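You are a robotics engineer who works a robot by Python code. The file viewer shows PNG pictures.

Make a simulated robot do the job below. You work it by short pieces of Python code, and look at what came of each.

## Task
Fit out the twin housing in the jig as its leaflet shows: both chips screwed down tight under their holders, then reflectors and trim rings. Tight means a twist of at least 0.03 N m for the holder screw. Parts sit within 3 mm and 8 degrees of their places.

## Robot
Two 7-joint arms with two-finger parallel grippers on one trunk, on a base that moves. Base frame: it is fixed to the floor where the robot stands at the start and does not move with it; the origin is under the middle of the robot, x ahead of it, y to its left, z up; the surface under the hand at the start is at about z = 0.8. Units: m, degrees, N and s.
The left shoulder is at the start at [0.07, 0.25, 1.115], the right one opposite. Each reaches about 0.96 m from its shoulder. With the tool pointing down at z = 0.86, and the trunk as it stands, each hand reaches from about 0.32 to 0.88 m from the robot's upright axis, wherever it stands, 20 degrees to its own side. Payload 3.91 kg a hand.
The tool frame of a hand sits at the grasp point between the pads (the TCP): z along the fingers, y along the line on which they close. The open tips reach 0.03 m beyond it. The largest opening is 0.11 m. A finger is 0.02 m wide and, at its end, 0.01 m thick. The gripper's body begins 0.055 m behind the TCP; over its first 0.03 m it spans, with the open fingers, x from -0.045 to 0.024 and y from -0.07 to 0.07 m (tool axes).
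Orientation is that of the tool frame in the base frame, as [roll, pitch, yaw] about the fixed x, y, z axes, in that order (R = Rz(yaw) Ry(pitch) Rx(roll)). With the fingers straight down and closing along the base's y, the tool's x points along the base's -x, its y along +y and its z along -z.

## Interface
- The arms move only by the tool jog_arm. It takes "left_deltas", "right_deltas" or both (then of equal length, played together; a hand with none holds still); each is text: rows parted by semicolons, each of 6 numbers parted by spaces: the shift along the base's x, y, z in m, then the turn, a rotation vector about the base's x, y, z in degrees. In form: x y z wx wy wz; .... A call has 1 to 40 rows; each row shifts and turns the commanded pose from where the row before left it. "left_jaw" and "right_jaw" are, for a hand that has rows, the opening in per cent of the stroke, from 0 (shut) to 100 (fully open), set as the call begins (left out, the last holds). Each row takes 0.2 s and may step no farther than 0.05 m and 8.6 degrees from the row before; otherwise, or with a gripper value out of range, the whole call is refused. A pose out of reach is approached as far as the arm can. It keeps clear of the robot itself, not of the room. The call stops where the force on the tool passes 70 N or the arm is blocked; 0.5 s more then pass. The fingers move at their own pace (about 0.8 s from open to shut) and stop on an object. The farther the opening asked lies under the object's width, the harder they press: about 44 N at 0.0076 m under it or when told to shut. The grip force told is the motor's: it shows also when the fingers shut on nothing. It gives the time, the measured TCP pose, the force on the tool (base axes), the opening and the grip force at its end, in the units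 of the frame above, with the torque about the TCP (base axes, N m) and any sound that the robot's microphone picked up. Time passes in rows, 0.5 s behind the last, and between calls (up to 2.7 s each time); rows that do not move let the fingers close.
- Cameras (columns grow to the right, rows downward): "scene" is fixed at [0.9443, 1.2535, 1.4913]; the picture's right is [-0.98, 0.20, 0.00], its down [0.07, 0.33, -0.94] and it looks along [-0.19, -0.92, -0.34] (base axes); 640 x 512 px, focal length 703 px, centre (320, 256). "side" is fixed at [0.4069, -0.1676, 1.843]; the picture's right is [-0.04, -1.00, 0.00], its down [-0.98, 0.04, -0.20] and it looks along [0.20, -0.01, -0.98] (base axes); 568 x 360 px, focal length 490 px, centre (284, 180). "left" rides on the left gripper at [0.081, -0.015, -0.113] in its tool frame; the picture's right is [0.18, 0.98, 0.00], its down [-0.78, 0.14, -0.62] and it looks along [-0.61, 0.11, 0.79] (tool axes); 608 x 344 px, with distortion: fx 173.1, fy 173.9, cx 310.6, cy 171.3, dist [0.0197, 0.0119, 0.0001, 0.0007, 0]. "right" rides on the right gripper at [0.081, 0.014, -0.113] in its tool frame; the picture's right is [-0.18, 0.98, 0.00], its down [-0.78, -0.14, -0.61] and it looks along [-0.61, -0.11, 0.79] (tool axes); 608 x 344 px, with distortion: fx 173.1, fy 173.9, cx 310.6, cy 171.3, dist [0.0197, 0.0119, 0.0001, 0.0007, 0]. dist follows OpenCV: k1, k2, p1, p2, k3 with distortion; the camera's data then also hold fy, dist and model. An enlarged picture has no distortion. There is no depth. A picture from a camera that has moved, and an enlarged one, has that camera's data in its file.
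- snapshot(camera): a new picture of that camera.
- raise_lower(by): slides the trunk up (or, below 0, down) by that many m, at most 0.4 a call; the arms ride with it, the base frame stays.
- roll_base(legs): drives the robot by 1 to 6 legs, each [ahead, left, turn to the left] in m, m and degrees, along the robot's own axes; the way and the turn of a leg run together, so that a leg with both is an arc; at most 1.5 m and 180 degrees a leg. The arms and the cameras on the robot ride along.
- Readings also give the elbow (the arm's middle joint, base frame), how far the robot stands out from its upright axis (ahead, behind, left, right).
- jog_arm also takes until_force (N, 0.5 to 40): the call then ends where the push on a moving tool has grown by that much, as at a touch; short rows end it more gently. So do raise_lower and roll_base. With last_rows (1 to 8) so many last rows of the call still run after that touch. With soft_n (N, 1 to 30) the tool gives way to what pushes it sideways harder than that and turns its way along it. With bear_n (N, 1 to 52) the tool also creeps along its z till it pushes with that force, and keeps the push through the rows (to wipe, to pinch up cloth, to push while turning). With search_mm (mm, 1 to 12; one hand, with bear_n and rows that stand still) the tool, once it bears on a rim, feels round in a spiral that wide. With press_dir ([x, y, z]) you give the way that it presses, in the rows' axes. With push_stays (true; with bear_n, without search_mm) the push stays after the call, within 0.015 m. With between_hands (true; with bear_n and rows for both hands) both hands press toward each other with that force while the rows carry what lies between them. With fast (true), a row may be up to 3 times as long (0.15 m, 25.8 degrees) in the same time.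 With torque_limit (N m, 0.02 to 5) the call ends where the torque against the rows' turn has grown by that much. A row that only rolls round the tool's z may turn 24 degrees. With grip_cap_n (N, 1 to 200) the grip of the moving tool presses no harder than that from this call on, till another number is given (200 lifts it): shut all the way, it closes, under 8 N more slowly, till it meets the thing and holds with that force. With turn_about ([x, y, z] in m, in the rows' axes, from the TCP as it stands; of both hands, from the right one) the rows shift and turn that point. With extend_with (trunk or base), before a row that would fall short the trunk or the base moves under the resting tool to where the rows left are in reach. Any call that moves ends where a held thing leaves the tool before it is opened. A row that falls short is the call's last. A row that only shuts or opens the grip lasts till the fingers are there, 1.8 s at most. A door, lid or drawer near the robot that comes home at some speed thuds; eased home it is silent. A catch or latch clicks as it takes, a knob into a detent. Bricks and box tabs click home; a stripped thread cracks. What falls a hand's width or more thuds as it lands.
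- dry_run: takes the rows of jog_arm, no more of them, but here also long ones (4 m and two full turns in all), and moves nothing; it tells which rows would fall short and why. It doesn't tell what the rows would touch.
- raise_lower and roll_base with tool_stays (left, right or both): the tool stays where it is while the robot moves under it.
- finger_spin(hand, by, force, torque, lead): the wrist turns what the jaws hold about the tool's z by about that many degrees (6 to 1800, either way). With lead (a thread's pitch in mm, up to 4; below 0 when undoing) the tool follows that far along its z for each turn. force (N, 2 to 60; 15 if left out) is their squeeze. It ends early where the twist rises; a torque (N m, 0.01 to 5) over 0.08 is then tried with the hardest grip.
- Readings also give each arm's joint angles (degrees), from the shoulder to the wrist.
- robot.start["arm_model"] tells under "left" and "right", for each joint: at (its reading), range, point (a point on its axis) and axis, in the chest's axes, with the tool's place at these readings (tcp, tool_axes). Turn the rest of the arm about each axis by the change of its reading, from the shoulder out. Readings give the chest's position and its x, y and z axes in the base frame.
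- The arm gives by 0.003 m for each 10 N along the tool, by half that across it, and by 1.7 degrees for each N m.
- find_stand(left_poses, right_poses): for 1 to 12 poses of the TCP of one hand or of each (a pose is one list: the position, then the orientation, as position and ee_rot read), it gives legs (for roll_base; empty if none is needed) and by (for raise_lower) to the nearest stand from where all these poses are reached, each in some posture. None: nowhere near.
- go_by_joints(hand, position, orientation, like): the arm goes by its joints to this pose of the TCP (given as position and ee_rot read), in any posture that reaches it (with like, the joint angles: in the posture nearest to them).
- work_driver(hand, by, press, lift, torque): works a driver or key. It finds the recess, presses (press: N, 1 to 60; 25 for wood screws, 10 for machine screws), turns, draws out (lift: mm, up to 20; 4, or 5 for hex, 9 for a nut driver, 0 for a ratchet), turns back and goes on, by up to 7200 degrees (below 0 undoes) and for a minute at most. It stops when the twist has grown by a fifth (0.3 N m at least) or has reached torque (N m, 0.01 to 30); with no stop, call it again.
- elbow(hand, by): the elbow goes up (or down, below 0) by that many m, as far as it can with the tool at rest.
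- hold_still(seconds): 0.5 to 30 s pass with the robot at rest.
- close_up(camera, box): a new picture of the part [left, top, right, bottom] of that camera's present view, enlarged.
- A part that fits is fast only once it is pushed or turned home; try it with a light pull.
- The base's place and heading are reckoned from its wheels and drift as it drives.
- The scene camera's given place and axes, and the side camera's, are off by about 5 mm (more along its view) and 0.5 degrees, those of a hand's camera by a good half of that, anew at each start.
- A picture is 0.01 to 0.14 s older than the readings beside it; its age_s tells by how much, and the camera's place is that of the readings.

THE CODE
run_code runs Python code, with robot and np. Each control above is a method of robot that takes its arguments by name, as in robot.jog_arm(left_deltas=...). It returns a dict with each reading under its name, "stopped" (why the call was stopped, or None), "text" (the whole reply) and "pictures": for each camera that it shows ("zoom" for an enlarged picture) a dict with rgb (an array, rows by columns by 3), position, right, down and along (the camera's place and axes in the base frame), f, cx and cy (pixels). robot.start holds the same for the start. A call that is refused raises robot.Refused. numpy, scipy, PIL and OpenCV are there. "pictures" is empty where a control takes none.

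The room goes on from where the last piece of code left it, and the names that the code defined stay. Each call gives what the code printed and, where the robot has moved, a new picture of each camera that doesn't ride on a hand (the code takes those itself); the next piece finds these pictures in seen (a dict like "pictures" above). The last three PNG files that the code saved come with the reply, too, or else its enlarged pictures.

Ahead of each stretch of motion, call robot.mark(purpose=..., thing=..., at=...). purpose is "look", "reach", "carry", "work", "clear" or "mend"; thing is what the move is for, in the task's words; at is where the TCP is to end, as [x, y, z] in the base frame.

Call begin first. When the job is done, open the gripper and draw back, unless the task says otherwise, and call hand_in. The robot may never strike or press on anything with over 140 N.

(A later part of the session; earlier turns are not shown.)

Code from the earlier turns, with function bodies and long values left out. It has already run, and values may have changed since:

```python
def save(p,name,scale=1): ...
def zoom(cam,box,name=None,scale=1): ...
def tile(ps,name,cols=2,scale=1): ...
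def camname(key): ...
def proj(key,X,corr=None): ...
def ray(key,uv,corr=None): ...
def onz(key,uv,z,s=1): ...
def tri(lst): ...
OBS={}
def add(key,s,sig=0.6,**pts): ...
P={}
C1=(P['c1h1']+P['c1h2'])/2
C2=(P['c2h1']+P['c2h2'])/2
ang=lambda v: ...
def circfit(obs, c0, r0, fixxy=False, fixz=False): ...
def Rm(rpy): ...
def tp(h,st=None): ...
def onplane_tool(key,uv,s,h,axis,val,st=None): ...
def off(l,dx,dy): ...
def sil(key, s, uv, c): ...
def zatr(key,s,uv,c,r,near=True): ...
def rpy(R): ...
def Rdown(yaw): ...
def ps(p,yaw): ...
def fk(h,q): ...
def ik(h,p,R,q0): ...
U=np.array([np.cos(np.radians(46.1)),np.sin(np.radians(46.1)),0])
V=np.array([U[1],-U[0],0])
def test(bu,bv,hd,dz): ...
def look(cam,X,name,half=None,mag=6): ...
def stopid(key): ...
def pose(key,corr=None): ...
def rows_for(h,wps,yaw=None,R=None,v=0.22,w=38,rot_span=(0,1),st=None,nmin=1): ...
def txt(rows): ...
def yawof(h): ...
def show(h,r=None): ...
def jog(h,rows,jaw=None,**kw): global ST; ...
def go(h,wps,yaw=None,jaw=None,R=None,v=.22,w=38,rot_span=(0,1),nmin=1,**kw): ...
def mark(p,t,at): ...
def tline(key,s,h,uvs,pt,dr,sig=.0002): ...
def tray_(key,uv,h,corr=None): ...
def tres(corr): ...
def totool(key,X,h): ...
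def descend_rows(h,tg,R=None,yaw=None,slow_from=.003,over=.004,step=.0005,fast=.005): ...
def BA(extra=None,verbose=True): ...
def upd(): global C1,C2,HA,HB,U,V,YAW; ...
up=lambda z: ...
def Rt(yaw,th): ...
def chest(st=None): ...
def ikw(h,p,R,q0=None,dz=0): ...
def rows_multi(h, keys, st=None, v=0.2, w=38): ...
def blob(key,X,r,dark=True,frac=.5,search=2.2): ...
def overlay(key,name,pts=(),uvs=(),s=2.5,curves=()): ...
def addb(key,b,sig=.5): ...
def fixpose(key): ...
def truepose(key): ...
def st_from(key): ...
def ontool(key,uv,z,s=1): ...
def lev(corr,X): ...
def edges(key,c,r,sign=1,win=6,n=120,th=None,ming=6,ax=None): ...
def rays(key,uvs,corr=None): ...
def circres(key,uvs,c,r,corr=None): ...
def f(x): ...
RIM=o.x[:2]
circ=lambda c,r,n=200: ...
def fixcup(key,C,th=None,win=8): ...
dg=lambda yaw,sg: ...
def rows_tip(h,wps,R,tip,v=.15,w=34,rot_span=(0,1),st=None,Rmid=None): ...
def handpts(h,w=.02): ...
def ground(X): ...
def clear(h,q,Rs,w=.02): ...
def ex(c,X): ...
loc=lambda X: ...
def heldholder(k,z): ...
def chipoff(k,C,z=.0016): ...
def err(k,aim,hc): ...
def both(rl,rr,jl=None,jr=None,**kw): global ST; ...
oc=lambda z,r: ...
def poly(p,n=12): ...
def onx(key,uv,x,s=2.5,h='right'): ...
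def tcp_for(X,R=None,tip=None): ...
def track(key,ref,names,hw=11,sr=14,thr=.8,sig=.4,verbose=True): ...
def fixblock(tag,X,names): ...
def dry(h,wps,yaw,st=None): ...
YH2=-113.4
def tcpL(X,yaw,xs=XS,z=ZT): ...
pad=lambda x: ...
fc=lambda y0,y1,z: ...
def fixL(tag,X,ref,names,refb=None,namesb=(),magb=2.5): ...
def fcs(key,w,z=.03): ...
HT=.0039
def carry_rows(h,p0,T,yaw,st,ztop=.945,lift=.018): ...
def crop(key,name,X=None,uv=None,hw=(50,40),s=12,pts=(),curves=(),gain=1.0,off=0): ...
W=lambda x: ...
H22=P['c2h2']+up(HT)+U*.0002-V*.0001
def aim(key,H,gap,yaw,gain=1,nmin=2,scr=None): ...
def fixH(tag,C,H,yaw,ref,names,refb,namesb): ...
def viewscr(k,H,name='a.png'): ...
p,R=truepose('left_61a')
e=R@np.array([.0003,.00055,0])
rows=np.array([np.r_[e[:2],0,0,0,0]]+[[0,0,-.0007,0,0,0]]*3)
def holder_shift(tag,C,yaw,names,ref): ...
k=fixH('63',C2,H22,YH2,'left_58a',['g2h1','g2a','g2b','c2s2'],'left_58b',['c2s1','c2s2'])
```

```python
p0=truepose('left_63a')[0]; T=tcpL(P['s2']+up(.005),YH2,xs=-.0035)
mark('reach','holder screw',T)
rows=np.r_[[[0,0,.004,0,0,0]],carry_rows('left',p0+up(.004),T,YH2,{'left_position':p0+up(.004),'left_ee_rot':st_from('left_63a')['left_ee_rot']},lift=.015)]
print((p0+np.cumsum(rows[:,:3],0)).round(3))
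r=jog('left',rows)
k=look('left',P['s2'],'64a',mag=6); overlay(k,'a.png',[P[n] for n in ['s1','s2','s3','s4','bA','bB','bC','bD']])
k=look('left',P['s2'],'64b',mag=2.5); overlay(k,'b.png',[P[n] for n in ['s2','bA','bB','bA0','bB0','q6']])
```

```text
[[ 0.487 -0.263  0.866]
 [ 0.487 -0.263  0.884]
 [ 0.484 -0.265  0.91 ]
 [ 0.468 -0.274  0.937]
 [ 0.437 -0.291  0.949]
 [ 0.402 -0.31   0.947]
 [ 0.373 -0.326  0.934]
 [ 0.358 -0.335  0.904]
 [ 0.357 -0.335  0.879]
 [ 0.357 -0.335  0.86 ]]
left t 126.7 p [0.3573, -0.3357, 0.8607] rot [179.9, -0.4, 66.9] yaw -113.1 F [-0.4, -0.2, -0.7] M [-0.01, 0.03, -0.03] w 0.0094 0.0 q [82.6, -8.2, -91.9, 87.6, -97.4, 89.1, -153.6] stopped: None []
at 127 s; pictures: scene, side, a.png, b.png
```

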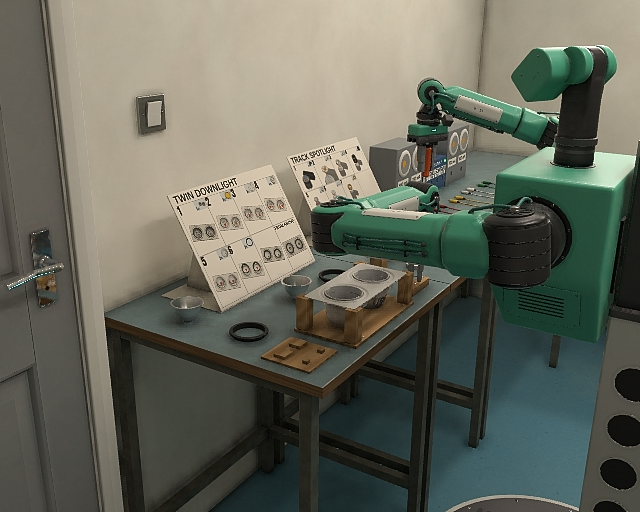

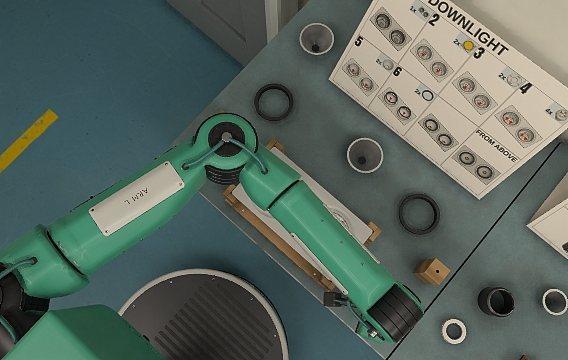

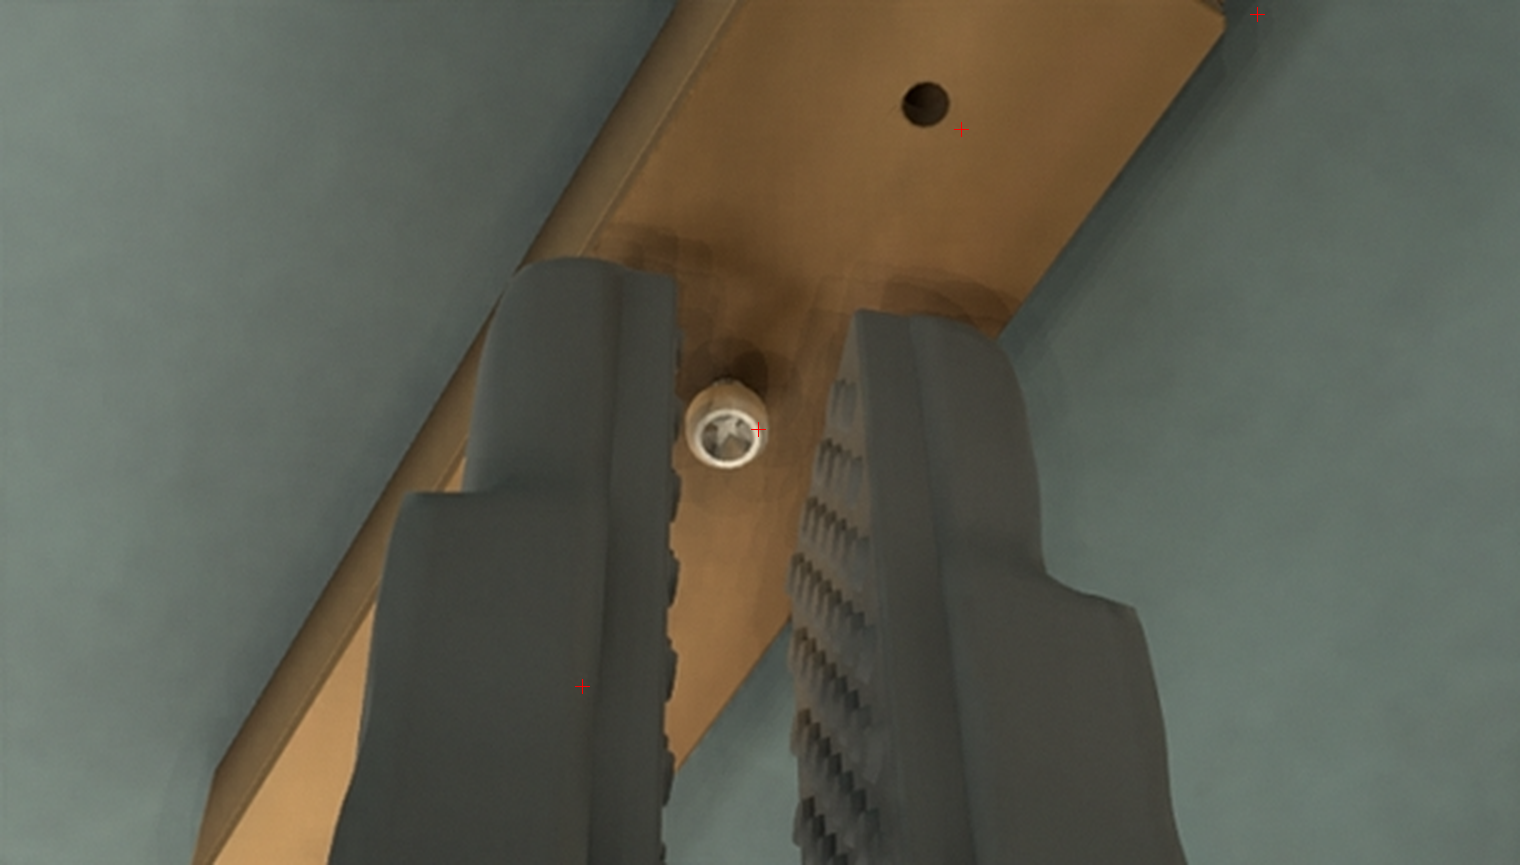

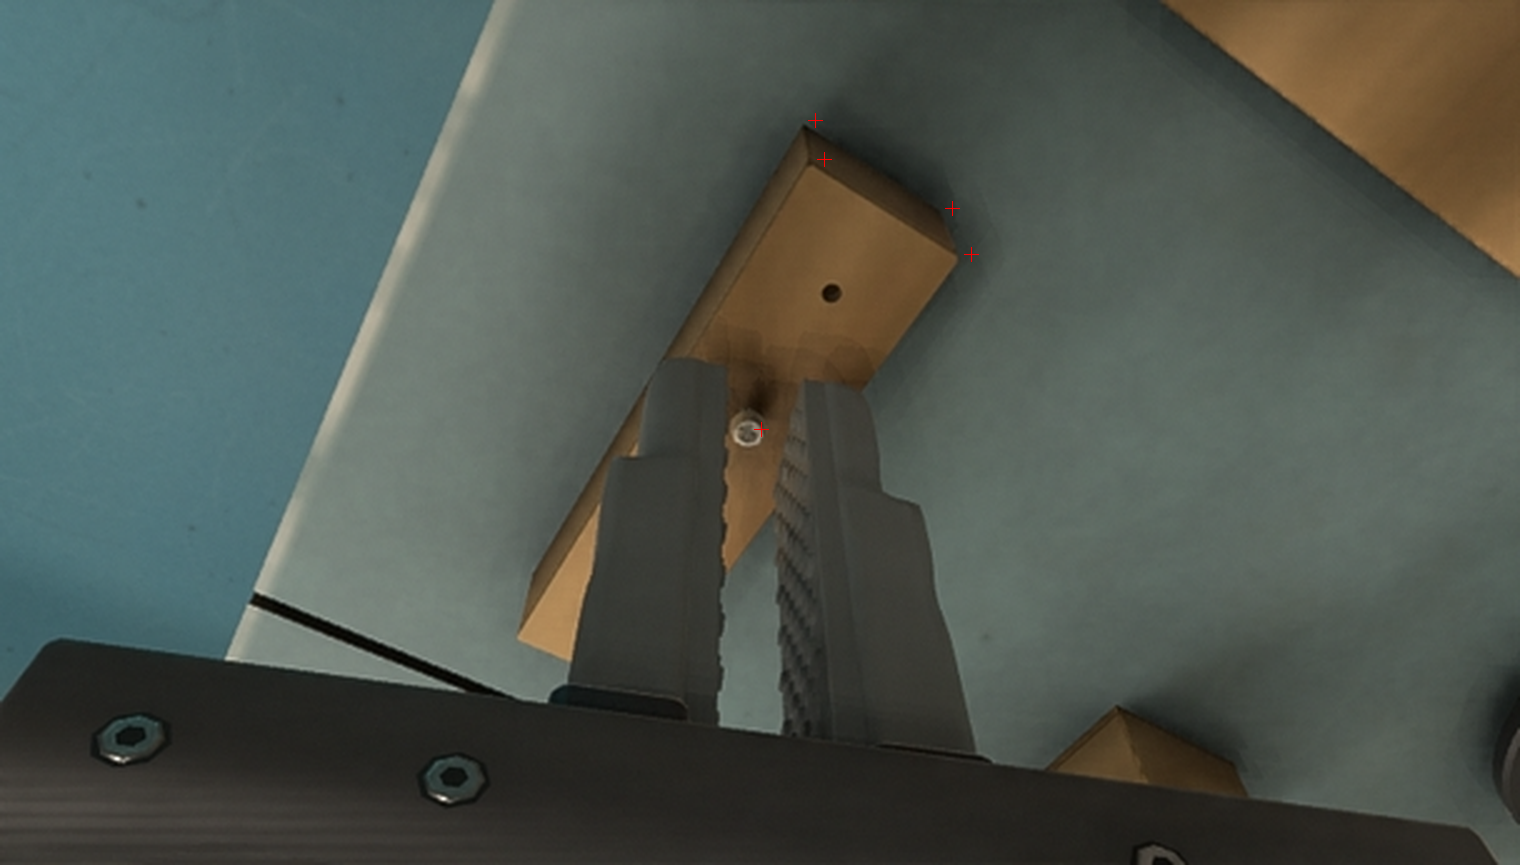

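```python
add('left_64a',2.5,s2=(728,438),bB=(1226,25),o1=(925,104),bD0=(216,770))
add('left_64b',2.5,bA=(812,166),bA0=(805,126),bB0=(938,207),bD=(517,638),db4=(1118,706))
add('scene_51',2,bD0=(847,637))
# holder landmarks are loose parts: keep them out of the adjustment
GOBS={k:OBS.pop(k) for k in list(OBS) if k[1].startswith('g2')}
s=BA(ex); upd(); OBS.update({k:v for k,v in GOBS.items() if k[0]=='left_58a'})
print({k:(P[k]*1000).round(1).tolist() for k in ['s1','s2','s3','s4','bA','bB','bD','bA0','bB0','bD0','q6']})
print(truepose('left_64a')[0],rpy(truepose('left_64a')[1]),totool('left_64a',P['s2'],'left')*1000)
k=look('scene',P['s2']+up(.02),'64',mag=6)
crop(k,'a.png',X=P['s2']+up(.003),hw=(70,55),s=8,pts=[P['s2'],P['s3'],P['s4'],P['bD']],curves=fcs('left_64a',.0047,.0305));
```

```text
scene [4.03 2.78 9.5 ] [ 0.315  0.442 -0.469]
side [2.92 1.48 2.77] [ 0.007 -0.063  0.046]
left [-2.08  1.39 -1.71] [-0.048 -0.085 -0.32 ]
right [-1.33  3.61 -4.15] [ 0.723  0.038 -0.094]
E [3.57 2.29 0.58] [-0.027  0.002  0.423]
left [ 0.71 -0.21  0.01] [0.008 0.026 0.007]
left [ 0.85 -0.48 -0.04] [0.019 0.03  0.009]
left [ 1.42 -0.11 -0.1 ] [-0.013  0.048 -0.027]
left_5b rms 0.63 [('tR', array([ 0.2, -1.6]))]
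left_21a rms 0.37 [('hA2', array([1.3, 0.1]))]
left_64b rms 0.68 [('bB0', array([0.3, 1.7]))]
C1 [ 0.5856 -0.1607  0.8268] C2 [ 0.4968 -0.2544  0.8268] yaw 46.57605374578734
{'s1': [371.5, -320.9, 824.2], 's2': [355.3, -338.4, 824.3], 's3': [339.0, -355.8, 824.2], 's4': [322.4, -373.3, 824.2], 'bA': [372.0, -302.5, 817.2], 'bB': [390.5, -319.9, 818.9], 'bD': [303.5, -374.4, 819.2], 'bA0': [371.9, -302.3, 797.8], 'bB0': [390.8, -320.3, 797.4], 'bD0': [303.8, -373.6, 799.8], 'q6': [388.6, -258.2, 882.6]}
[ 0.3561 -0.335   0.8602] [179.8901  -0.4804  66.9096] [-3.7531  0.5414 35.9253]
crop origin 248 239 s 8
at 127 s; pictures: a.png
```

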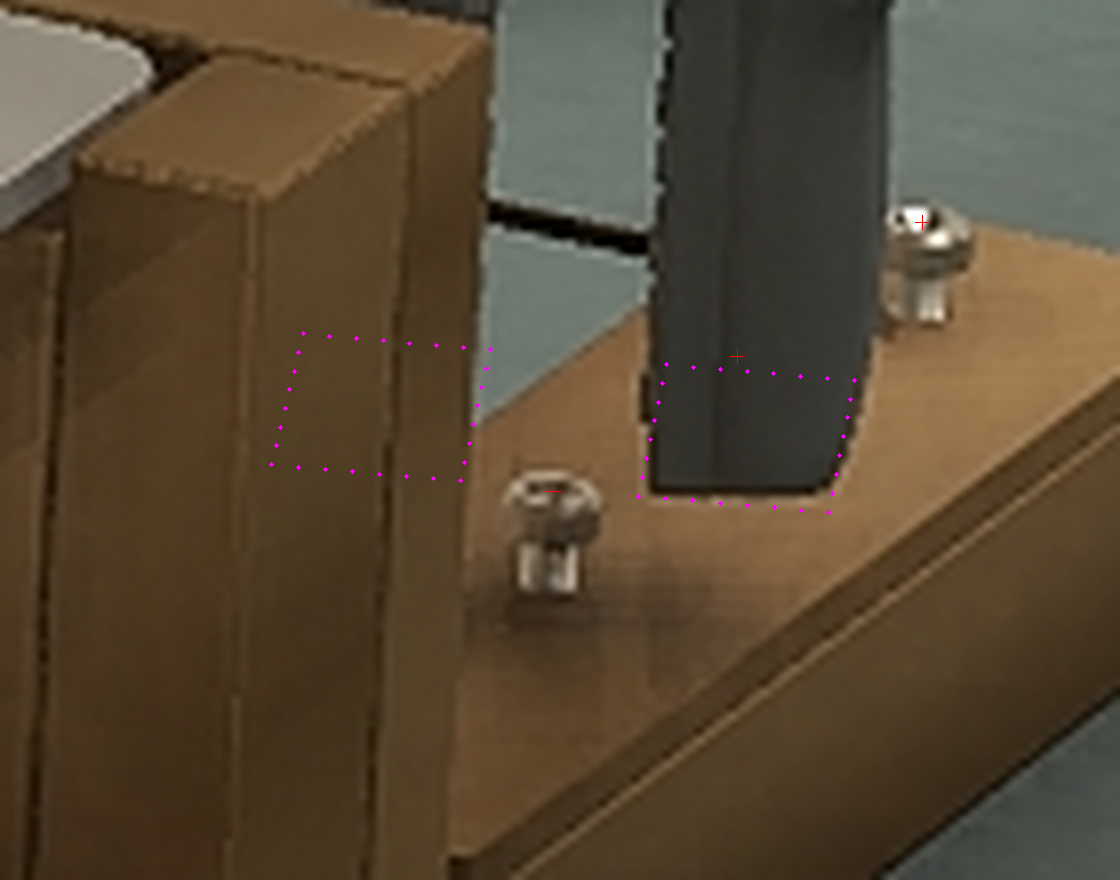

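```python
def pick_rows(key,S,xs=-.0035,zt=.0276):
    p,R=truepose(key); e=S-(p+R@np.array([xs,.00035,zt])); return np.array([np.r_[e[:2]*.8,e[2]*.35,0,0,0],np.r_[e[:2]*.2,e[2]*.4,0,0,0],np.r_[0,0,e[2]*.25,0,0,0]]),p+e
rows,T=pick_rows('left_64a',P['s2']); mark('reach','holder screw',T)
r=jog('left',rows)
P['o1']=onz('left_64a',(925,104),.819,2.5)
k=fixL('65',P['s2'],'left_64a',['s2','o1','bD0'],'left_64b',['bA','bA0','bB0','bD','db4']); overlay(k,'a.png',[P[n] for n in ['s2','o1','bD0']])
k=look('scene',P['s2']+up(.02),'65',mag=6)
crop(k,'b.png',X=P['s2']+up(.003),hw=(70,55),s=8,pts=[P['s2'],P['s3'],P['s4'],P['bD']],curves=fcs('left_65a',.0047,.0302));
```

```text
left t 127.8 p [0.3574, -0.3345, 0.8519] rot [180.0, -0.4, 66.9] yaw -113.1 F [-0.8, 0.3, 1.0] M [0.01, -0.03, 0.0] w 0.0094 0.1 q [82.1, -8.2, -92.5, 87.5, -97.8, 88.5, -153.7] stopped: None []
left_65a {'s2': (0.93, [-3.3, 1.4]), 'o1': (0.98, [-3.3, 2.4]), 'bD0': (0.99, [-1.9, 0.7])}
left_65b {'bA': (0.97, [-0.7, 2.0]), 'bA0': (0.98, [-0.6, 2.0]), 'bB0': (0.97, [-1.8, -0.3]), 'bD': (0.97, [-1.0, 0.1]), 'db4': (0.98, [-1.2, -0.1])}
fix [ 0.38 -0.21 -0.65] [-0.01  0.03 -0.02] max res 2.2
in tool [-3.49  0.43 27.91] [179.99  -0.45  66.93]
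crop origin 248 239 s 8
at 128 s; pictures: scene, side, a.png, b.png
```

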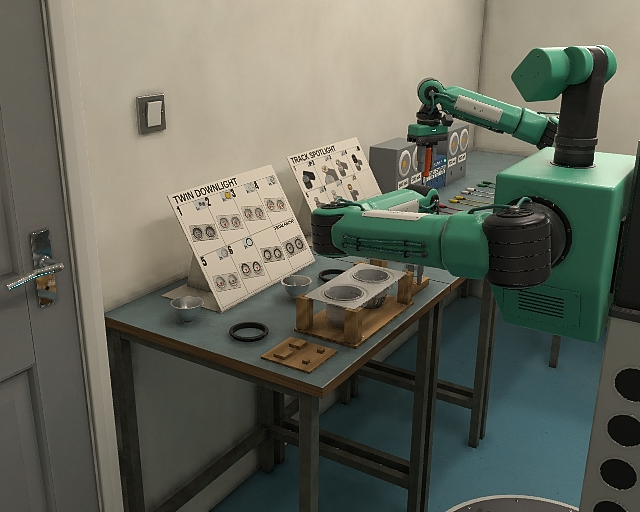

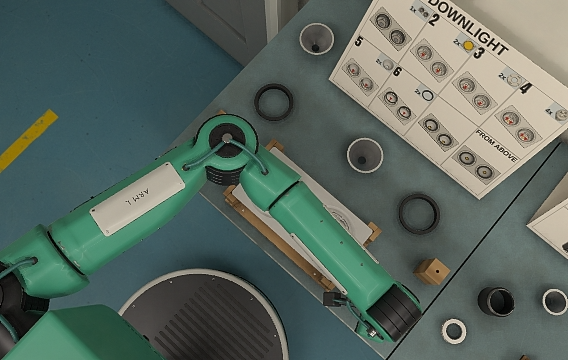

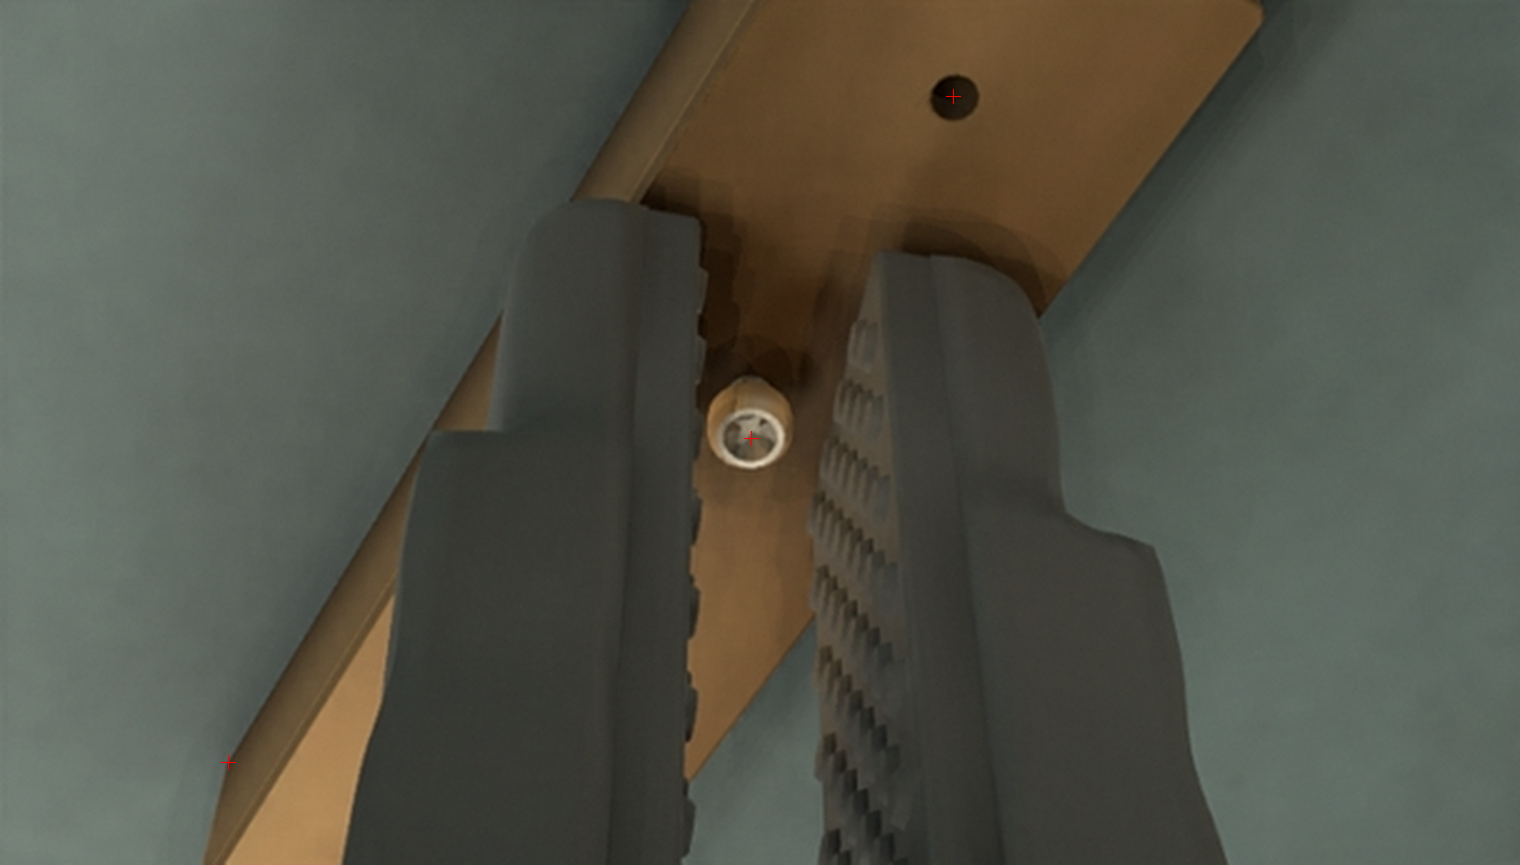

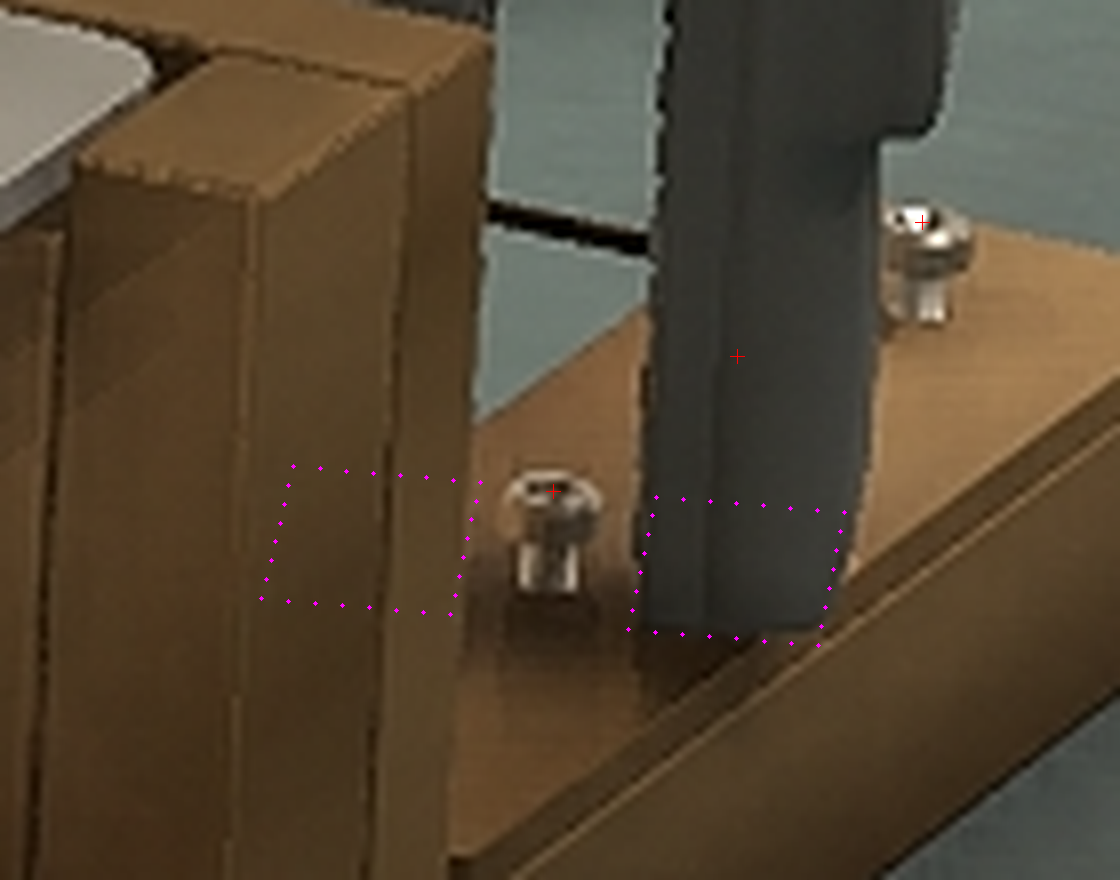

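```python
r=jog('left',np.array([[0,0,-.0005,0,0,0]]+[[0]*6]*2),jaw=0,grip_cap_n=15)
k=fixL('66',P['s2'],'left_64a',['o1','bD0'],'left_64b',['bA','bA0','bB0','bD','db4']); crop(k,'a.png',X=P['s2'],hw=(50,42),s=10,gain=1.5,pts=[P['s2']])
k=look('scene',P['s2']+up(.02),'66',mag=6)
crop(k,'b.png',X=P['s2']+up(.003),hw=(70,55),s=8,pts=[P['s2'],P['s3'],P['s4'],P['bD']],curves=fcs('left_66a',.0024,.0302));
```

```text
left t 128.8 p [0.3579, -0.3347, 0.8522] rot [-179.9, -0.6, 66.7] yaw -113.3 F [-1.7, 0.6, 0.3] M [0.05, 0.03, 0.01] w 0.0043 15.1 q [82.1, -8.3, -92.4, 87.2, -97.6, 88.7, -154.0] stopped: None []
left_66a {'o1': (0.98, [-7.1, 7.7]), 'bD0': (0.99, [-5.1, 5.6])}
left_66b {'bA': (0.98, [-2.5, 4.1]), 'bA0': (0.98, [-2.2, 3.5]), 'bB0': (0.98, [-2.7, 2.2]), 'bD': (0.98, [-2.6, 2.2]), 'db4': (0.98, [-1.9, 1.9])}
fix [ 0.9  -1.03 -0.19] [ 0.03  0.04 -0.01] max res 1.4
in tool [-4.05  0.01 28.47] [-179.91   -0.77   66.94]
crop origin 247 137 s 10
crop origin 248 239 s 8
at 129 s; pictures: scene, side, a.png, b.png
```

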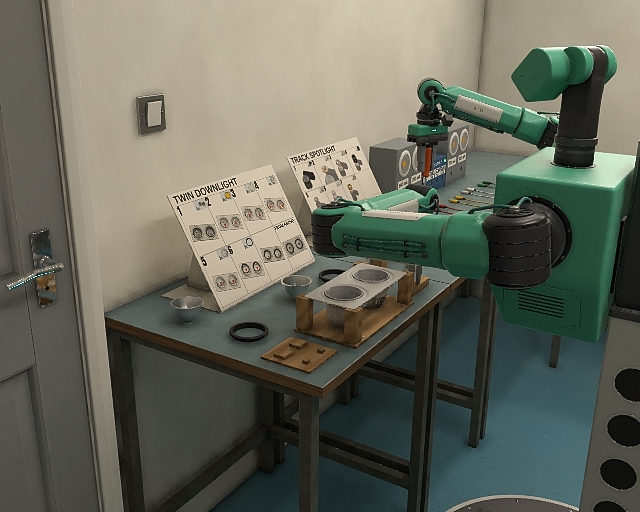

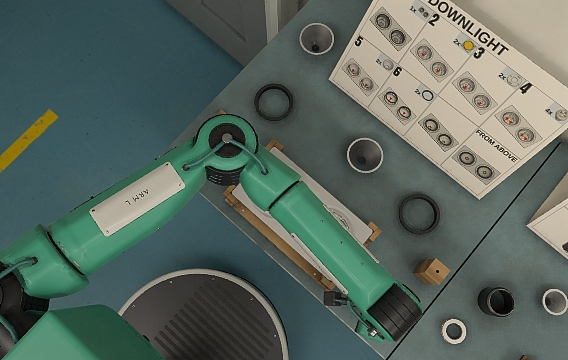

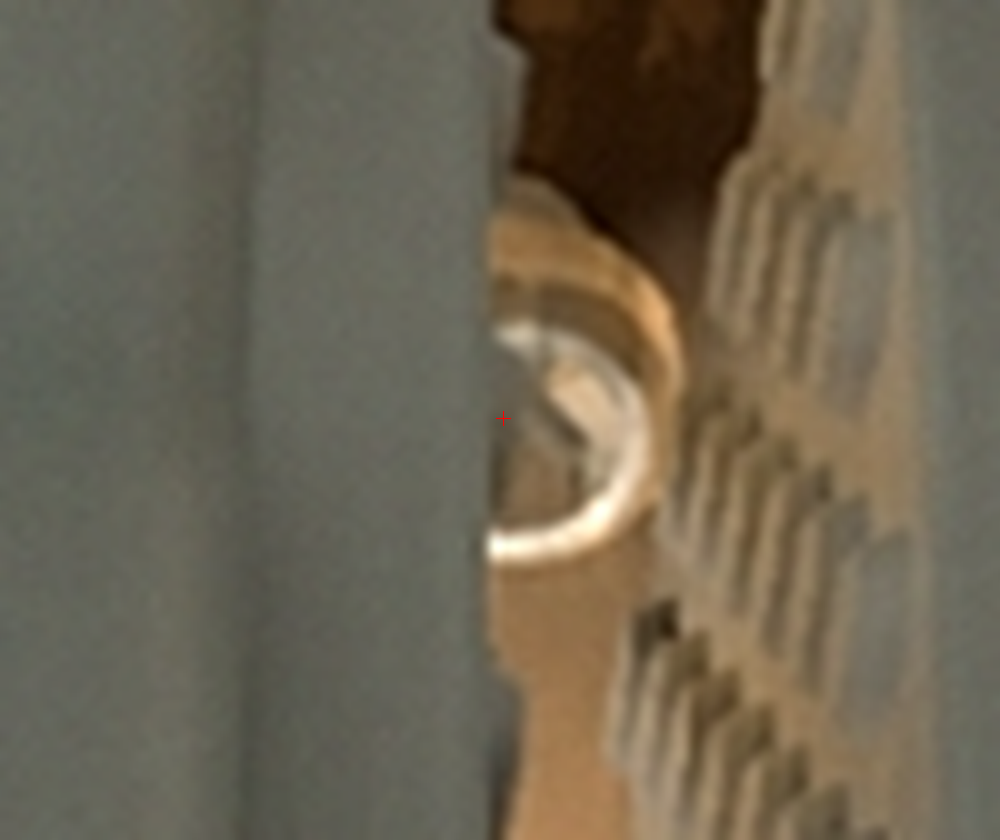

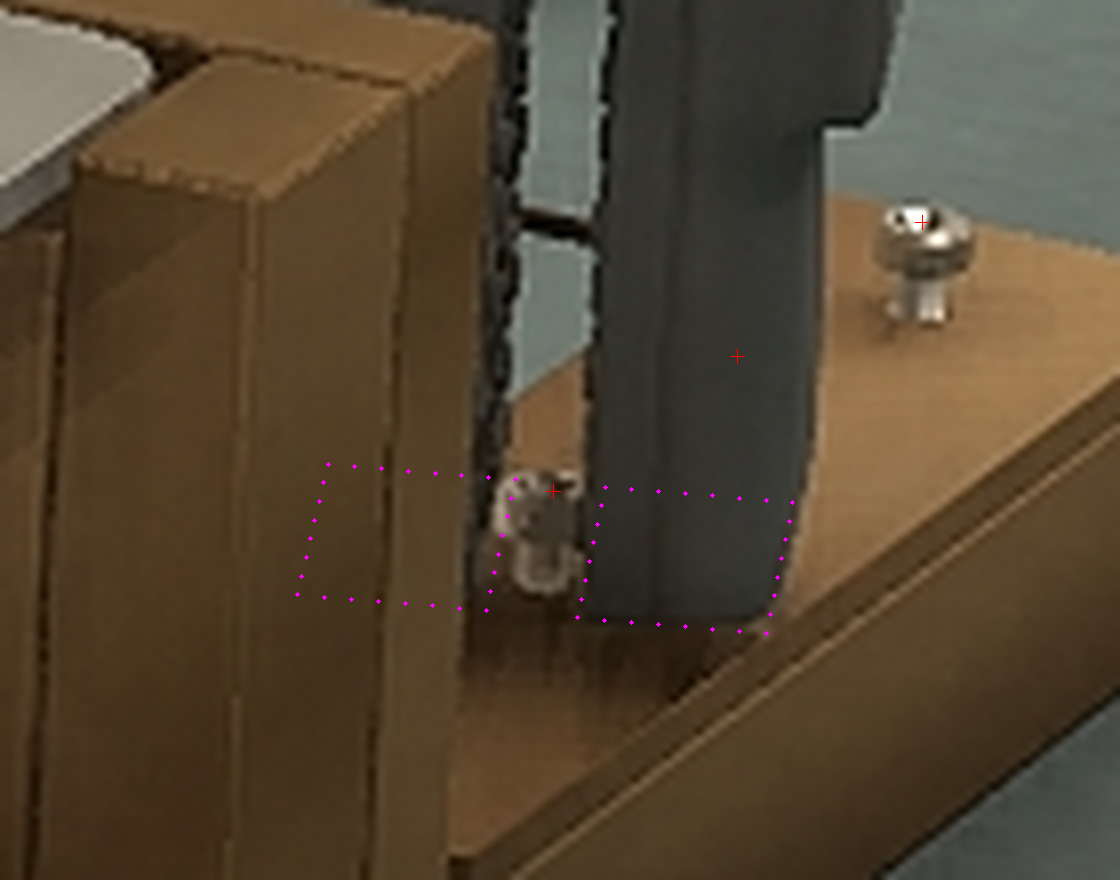

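```python
r=jog('left',np.array([[0,0,-.0014,0,0,0]]),jaw=.008)
r=jog('left',np.array([[0]*6]*2),jaw=0,grip_cap_n=13)
k=fixL('67',P['s2'],'left_64a',['o1','bD0'],'left_64b',['bA','bA0','bB0','bD','db4']); crop(k,'a.png',X=P['s2'],hw=(50,42),s=10,gain=1.5,pts=[P['s2']])
k=look('scene',P['s2']+up(.02),'67',mag=6)
crop(k,'b.png',X=P['s2']+up(.003),hw=(70,55),s=8,pts=[P['s2'],P['s3'],P['s4'],P['bD']],curves=fcs('left_67a',.0024,.0302));
```

```text
left t 129.8 p [0.3573, -0.3358, 0.8508] rot [179.8, -0.5, 66.7] yaw -113.3 F [0.2, 0.3, -0.5] M [0.03, 0.01, 0.02] w 0.0089 0.0 q [82.1, -8.3, -92.7, 87.2, -97.9, 88.6, -153.8] stopped: None []
left t 130.6 p [0.3569, -0.3357, 0.8508] rot [179.9, -0.3, 66.9] yaw -113.1 F [-0.2, 1.6, -0.4] M [0.02, 0.03, 0.0] w 0.005 12.2 q [82.1, -8.2, -92.7, 87.5, -98.1, 88.3, -153.7] stopped: None []
left_67a {'o1': (0.97, [-3.0, 18.1]), 'bD0': (0.99, [-0.7, 11.7])}
left_67b {'bA': (0.98, [-0.6, 9.3]), 'bA0': (0.99, [-0.6, 8.6]), 'bB0': (0.97, [-1.9, 5.9]), 'bD': (0.94, [-0.4, 4.1]), 'db4': (0.98, [-1.7, 4.4])}
fix [ 0.24 -2.11 -1.33] [ 0.07  0.04 -0.04] max res 2.3
in tool [-3.87  0.13 26.7 ] [179.82  -0.27  66.88]
crop origin 251 145 s 10
crop origin 248 239 s 8
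at 131 s; pictures: scene, side, a.png, b.png
```

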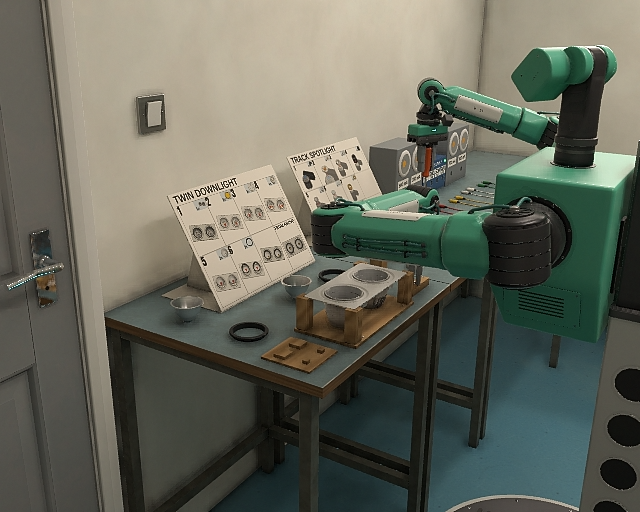

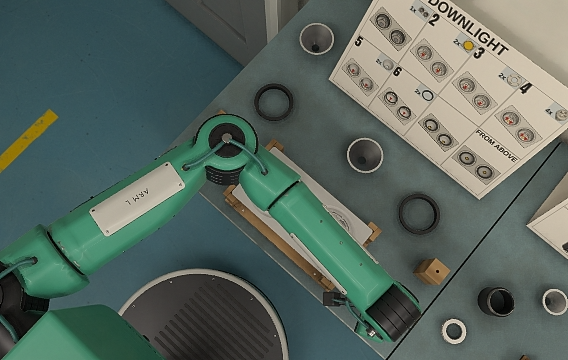

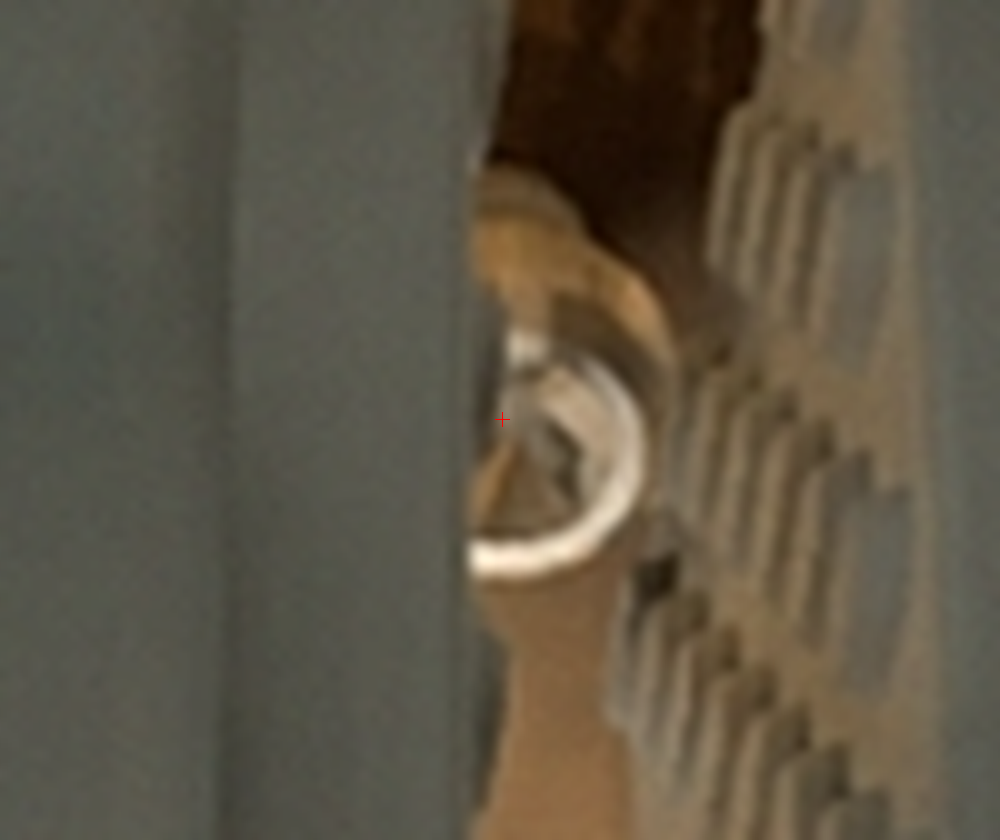

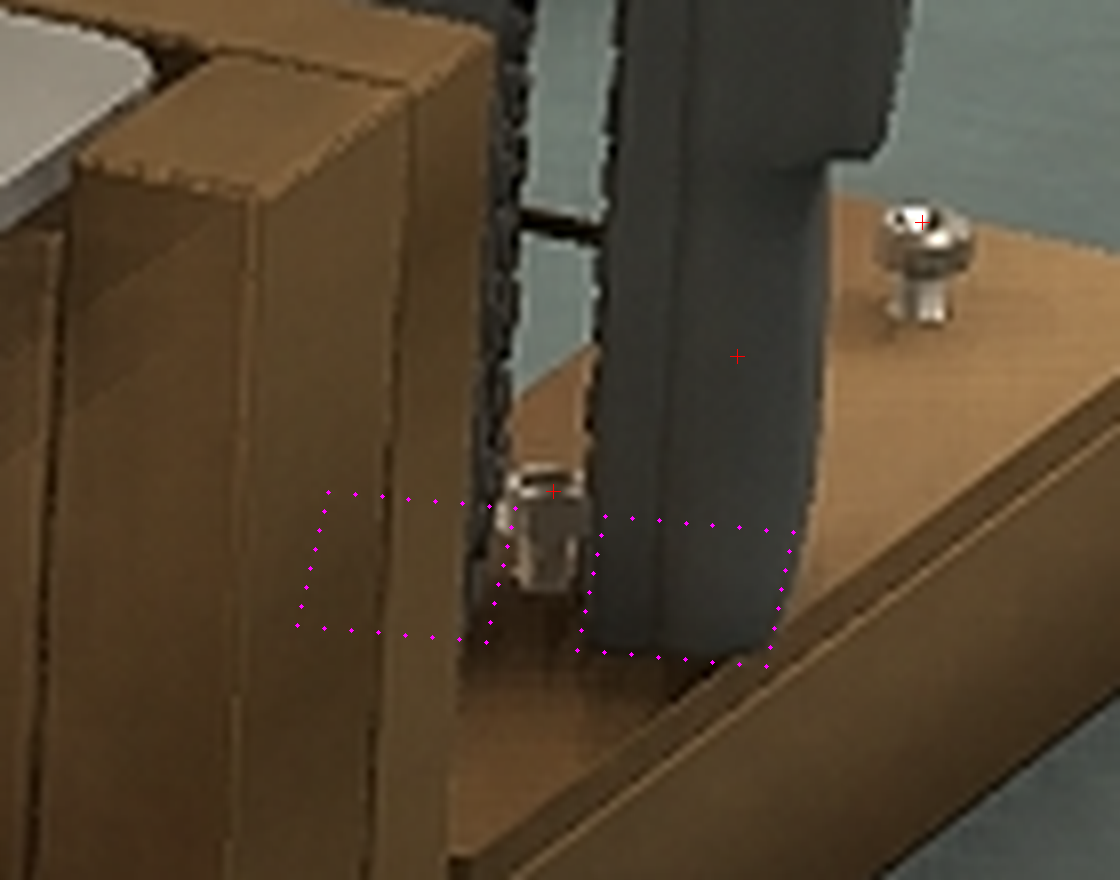

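```python
mark('carry','holder screw',tcpL(P['c1h2']+up(HT),YH2,xs=-.0035,z=.033))
r=jog('left',np.array([[0,0,z,0,0,0] for z in (.002,.004,.006)]))
k=fixL('68',P['s2'],'left_64a',['o1','bD0'],'left_64b',['bA','bA0','bB0','bD','db4'])
p,R=truepose(k); W=lambda x:p+R@np.array(x)
crop(k,'a.png',X=W([-.0042,0,.03]),hw=(50,42),s=10,gain=1.5,pts=[W([-.0042,.0003,z]) for z in (.0264,.0348)])
k=look('scene',P['s2']+up(.02),'68',mag=6)
crop(k,'b.png',X=P['s2']+up(.008),hw=(50,45),s=10,pts=[W([-.0042,.0003,z]) for z in (.0264,.0328,.0348)]+[P['s4']],curves=fcs('left_68a',.0025,.0302));
```

```text
left t 131.6 p [0.3581, -0.3353, 0.8633] rot [179.9, -0.3, 66.9] yaw -113.1 F [-0.8, 0.6, -0.7] M [0.04, -0.04, -0.04] w 0.005 13.1 q [83.0, -8.2, -91.8, 87.8, -97.2, 89.2, -153.5] stopped: None []
left_68a {'bD0': (1.0, [-12.2, -4.1])}
left_68b {'bA': (0.98, [-6.9, -1.0]), 'bA0': (0.97, [-6.3, -1.0]), 'bB0': (0.98, [-7.2, -3.0]), 'bD': (0.98, [-5.7, -2.3]), 'db4': (0.98, [-5.0, -1.5])}
fix [ 2.19  0.66 -0.42] [-0.05  0.12 -0.  ] max res 2.3
in tool [-3.96  0.12 39.28] [179.73  -0.29  66.91]
crop origin 238 157 s 10
crop origin 268 238 s 10
at 132 s; pictures: scene, side, a.png, b.png
```

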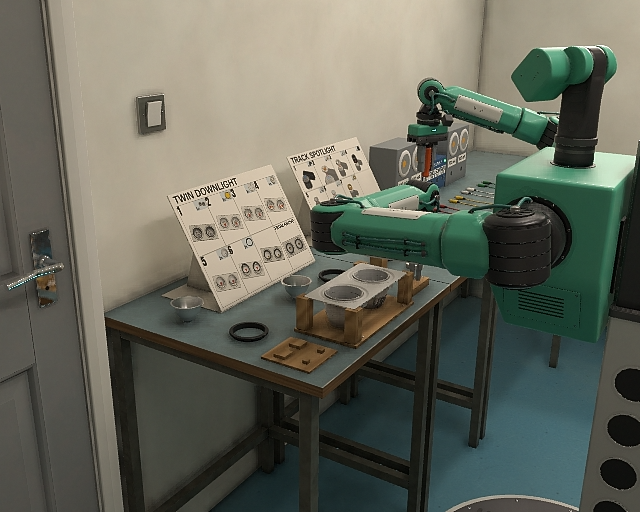

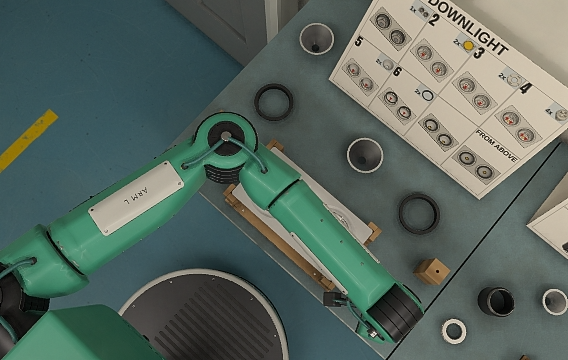

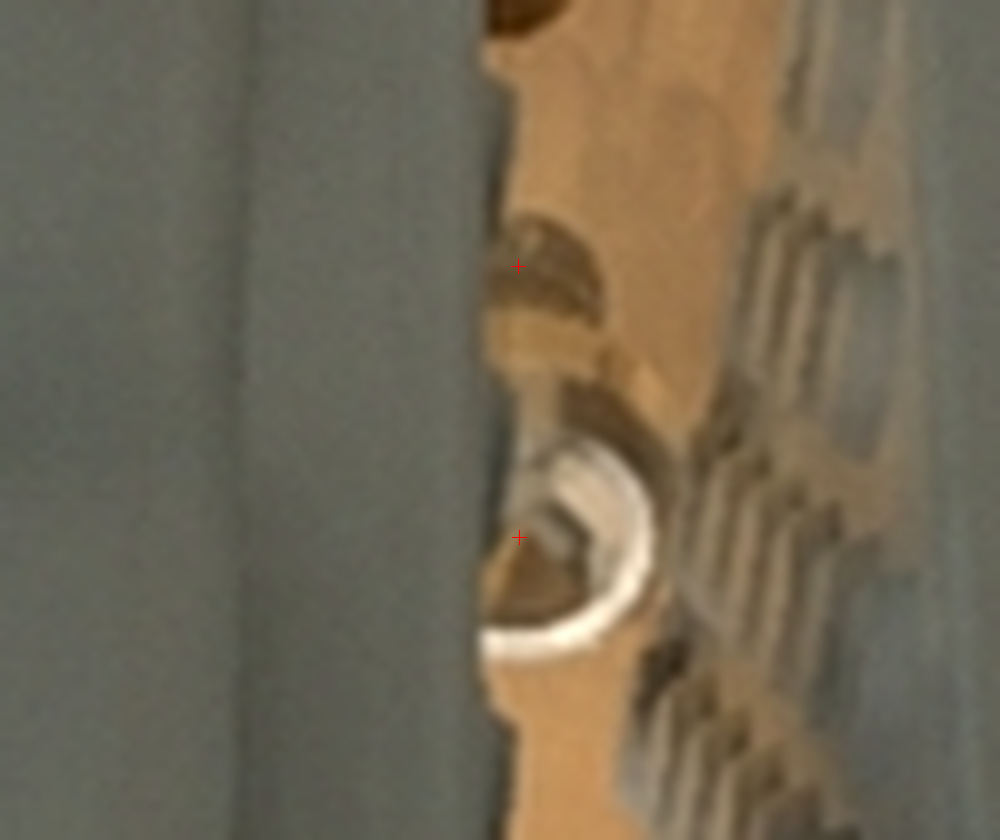

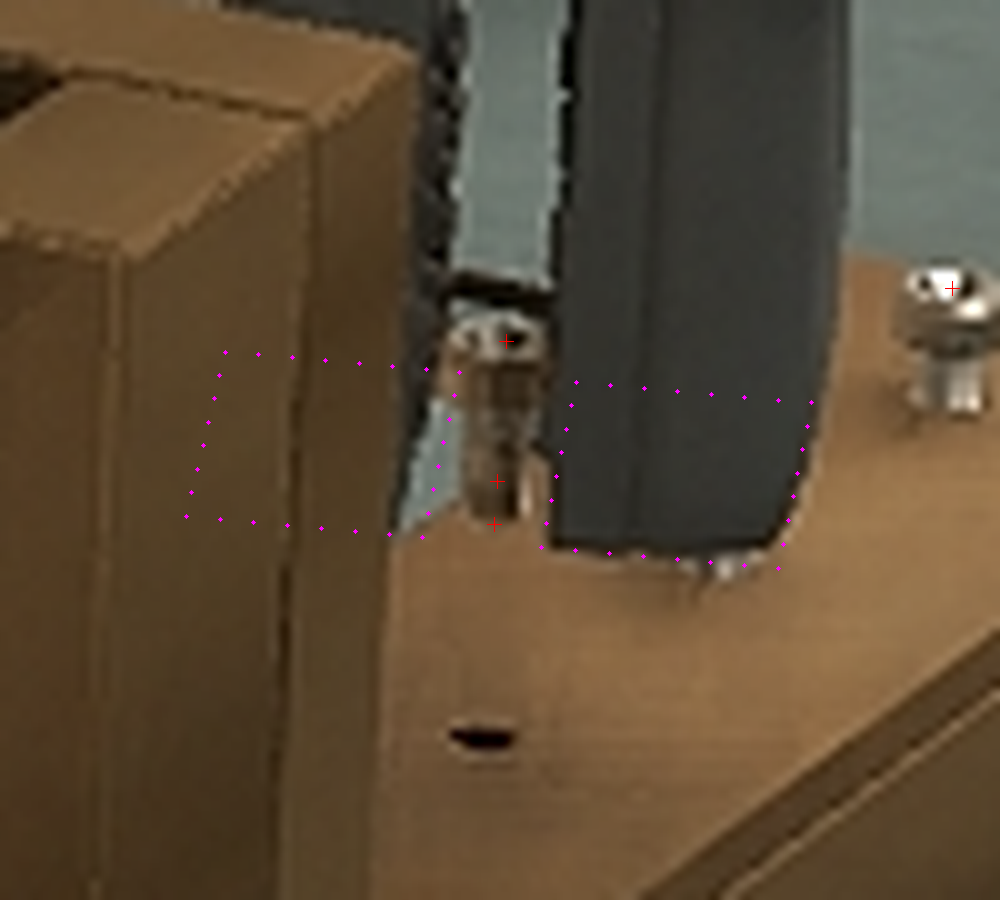

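```python
t,d=tray_('left_68a',np.array([238+52.0,157+29.2]),'left'); SCR=t+d*(.0326-t[2])/d[2]; print(SCR*1000)
H12=P['c1h2']+up(HT)
p0,R0=truepose('left_68a'); T=H12+up(.0045)-Rdown(YH2)@SCR
rows=carry_rows('left',p0,T,YH2,st_from('left_68a'))
print((p0+np.cumsum(rows[:,:3],0)).round(3))
r=jog('left',rows)
k=look('left',H12,'69a',mag=6); k2=look('left',H12,'69b',mag=2)
fixcup(k2,C1,th=YH2+np.arange(60,301,4),win=10)
overlay(k,'b.png',[H12,P['c1h1']+up(HT)]); overlay(k2,'c.png',[H12,P['c1h1']+up(HT)],curves=[circ(C1+up(RIM[0]),RIM[1])])
print(((totool(k,H12,'left')-SCR)*1000).round(2)); viewscr(k,H12)
```

```text
[-3.4007  0.1718 32.6   ]
[[ 0.356 -0.335  0.879]
 [ 0.358 -0.334  0.902]
 [ 0.368 -0.326  0.93 ]
 [ 0.387 -0.312  0.941]
 [ 0.415 -0.29   0.947]
 [ 0.449 -0.265  0.95 ]
 [ 0.481 -0.241  0.95 ]
 [ 0.514 -0.216  0.947]
 [ 0.543 -0.194  0.942]
 [ 0.563 -0.178  0.933]
 [ 0.575 -0.169  0.906]
 [ 0.576 -0.169  0.884]
 [ 0.576 -0.169  0.868]]
left t 134.7 p [0.5773, -0.1694, 0.868] rot [180.0, -0.2, 66.9] yaw -113.1 F [0.7, 0.3, 1.0] M [0.02, 0.04, 0.01] w 0.005 13.1 q [81.6, 31.0, -88.8, 113.9, -98.1, 90.2, -166.9] stopped: None []
fixcup [ 0.1  -0.03  0.08] [-0. -0. -0.] 57 0.09 C in tool [11.47  5.53 40.88] [179.93  -0.19  66.93]
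[ 0.37 -0.03  4.29]
crop origin 270 147 s 10
crop origin 270 147 s 10
at 135 s; pictures: scene, side, b.png, c.png, a.png
```

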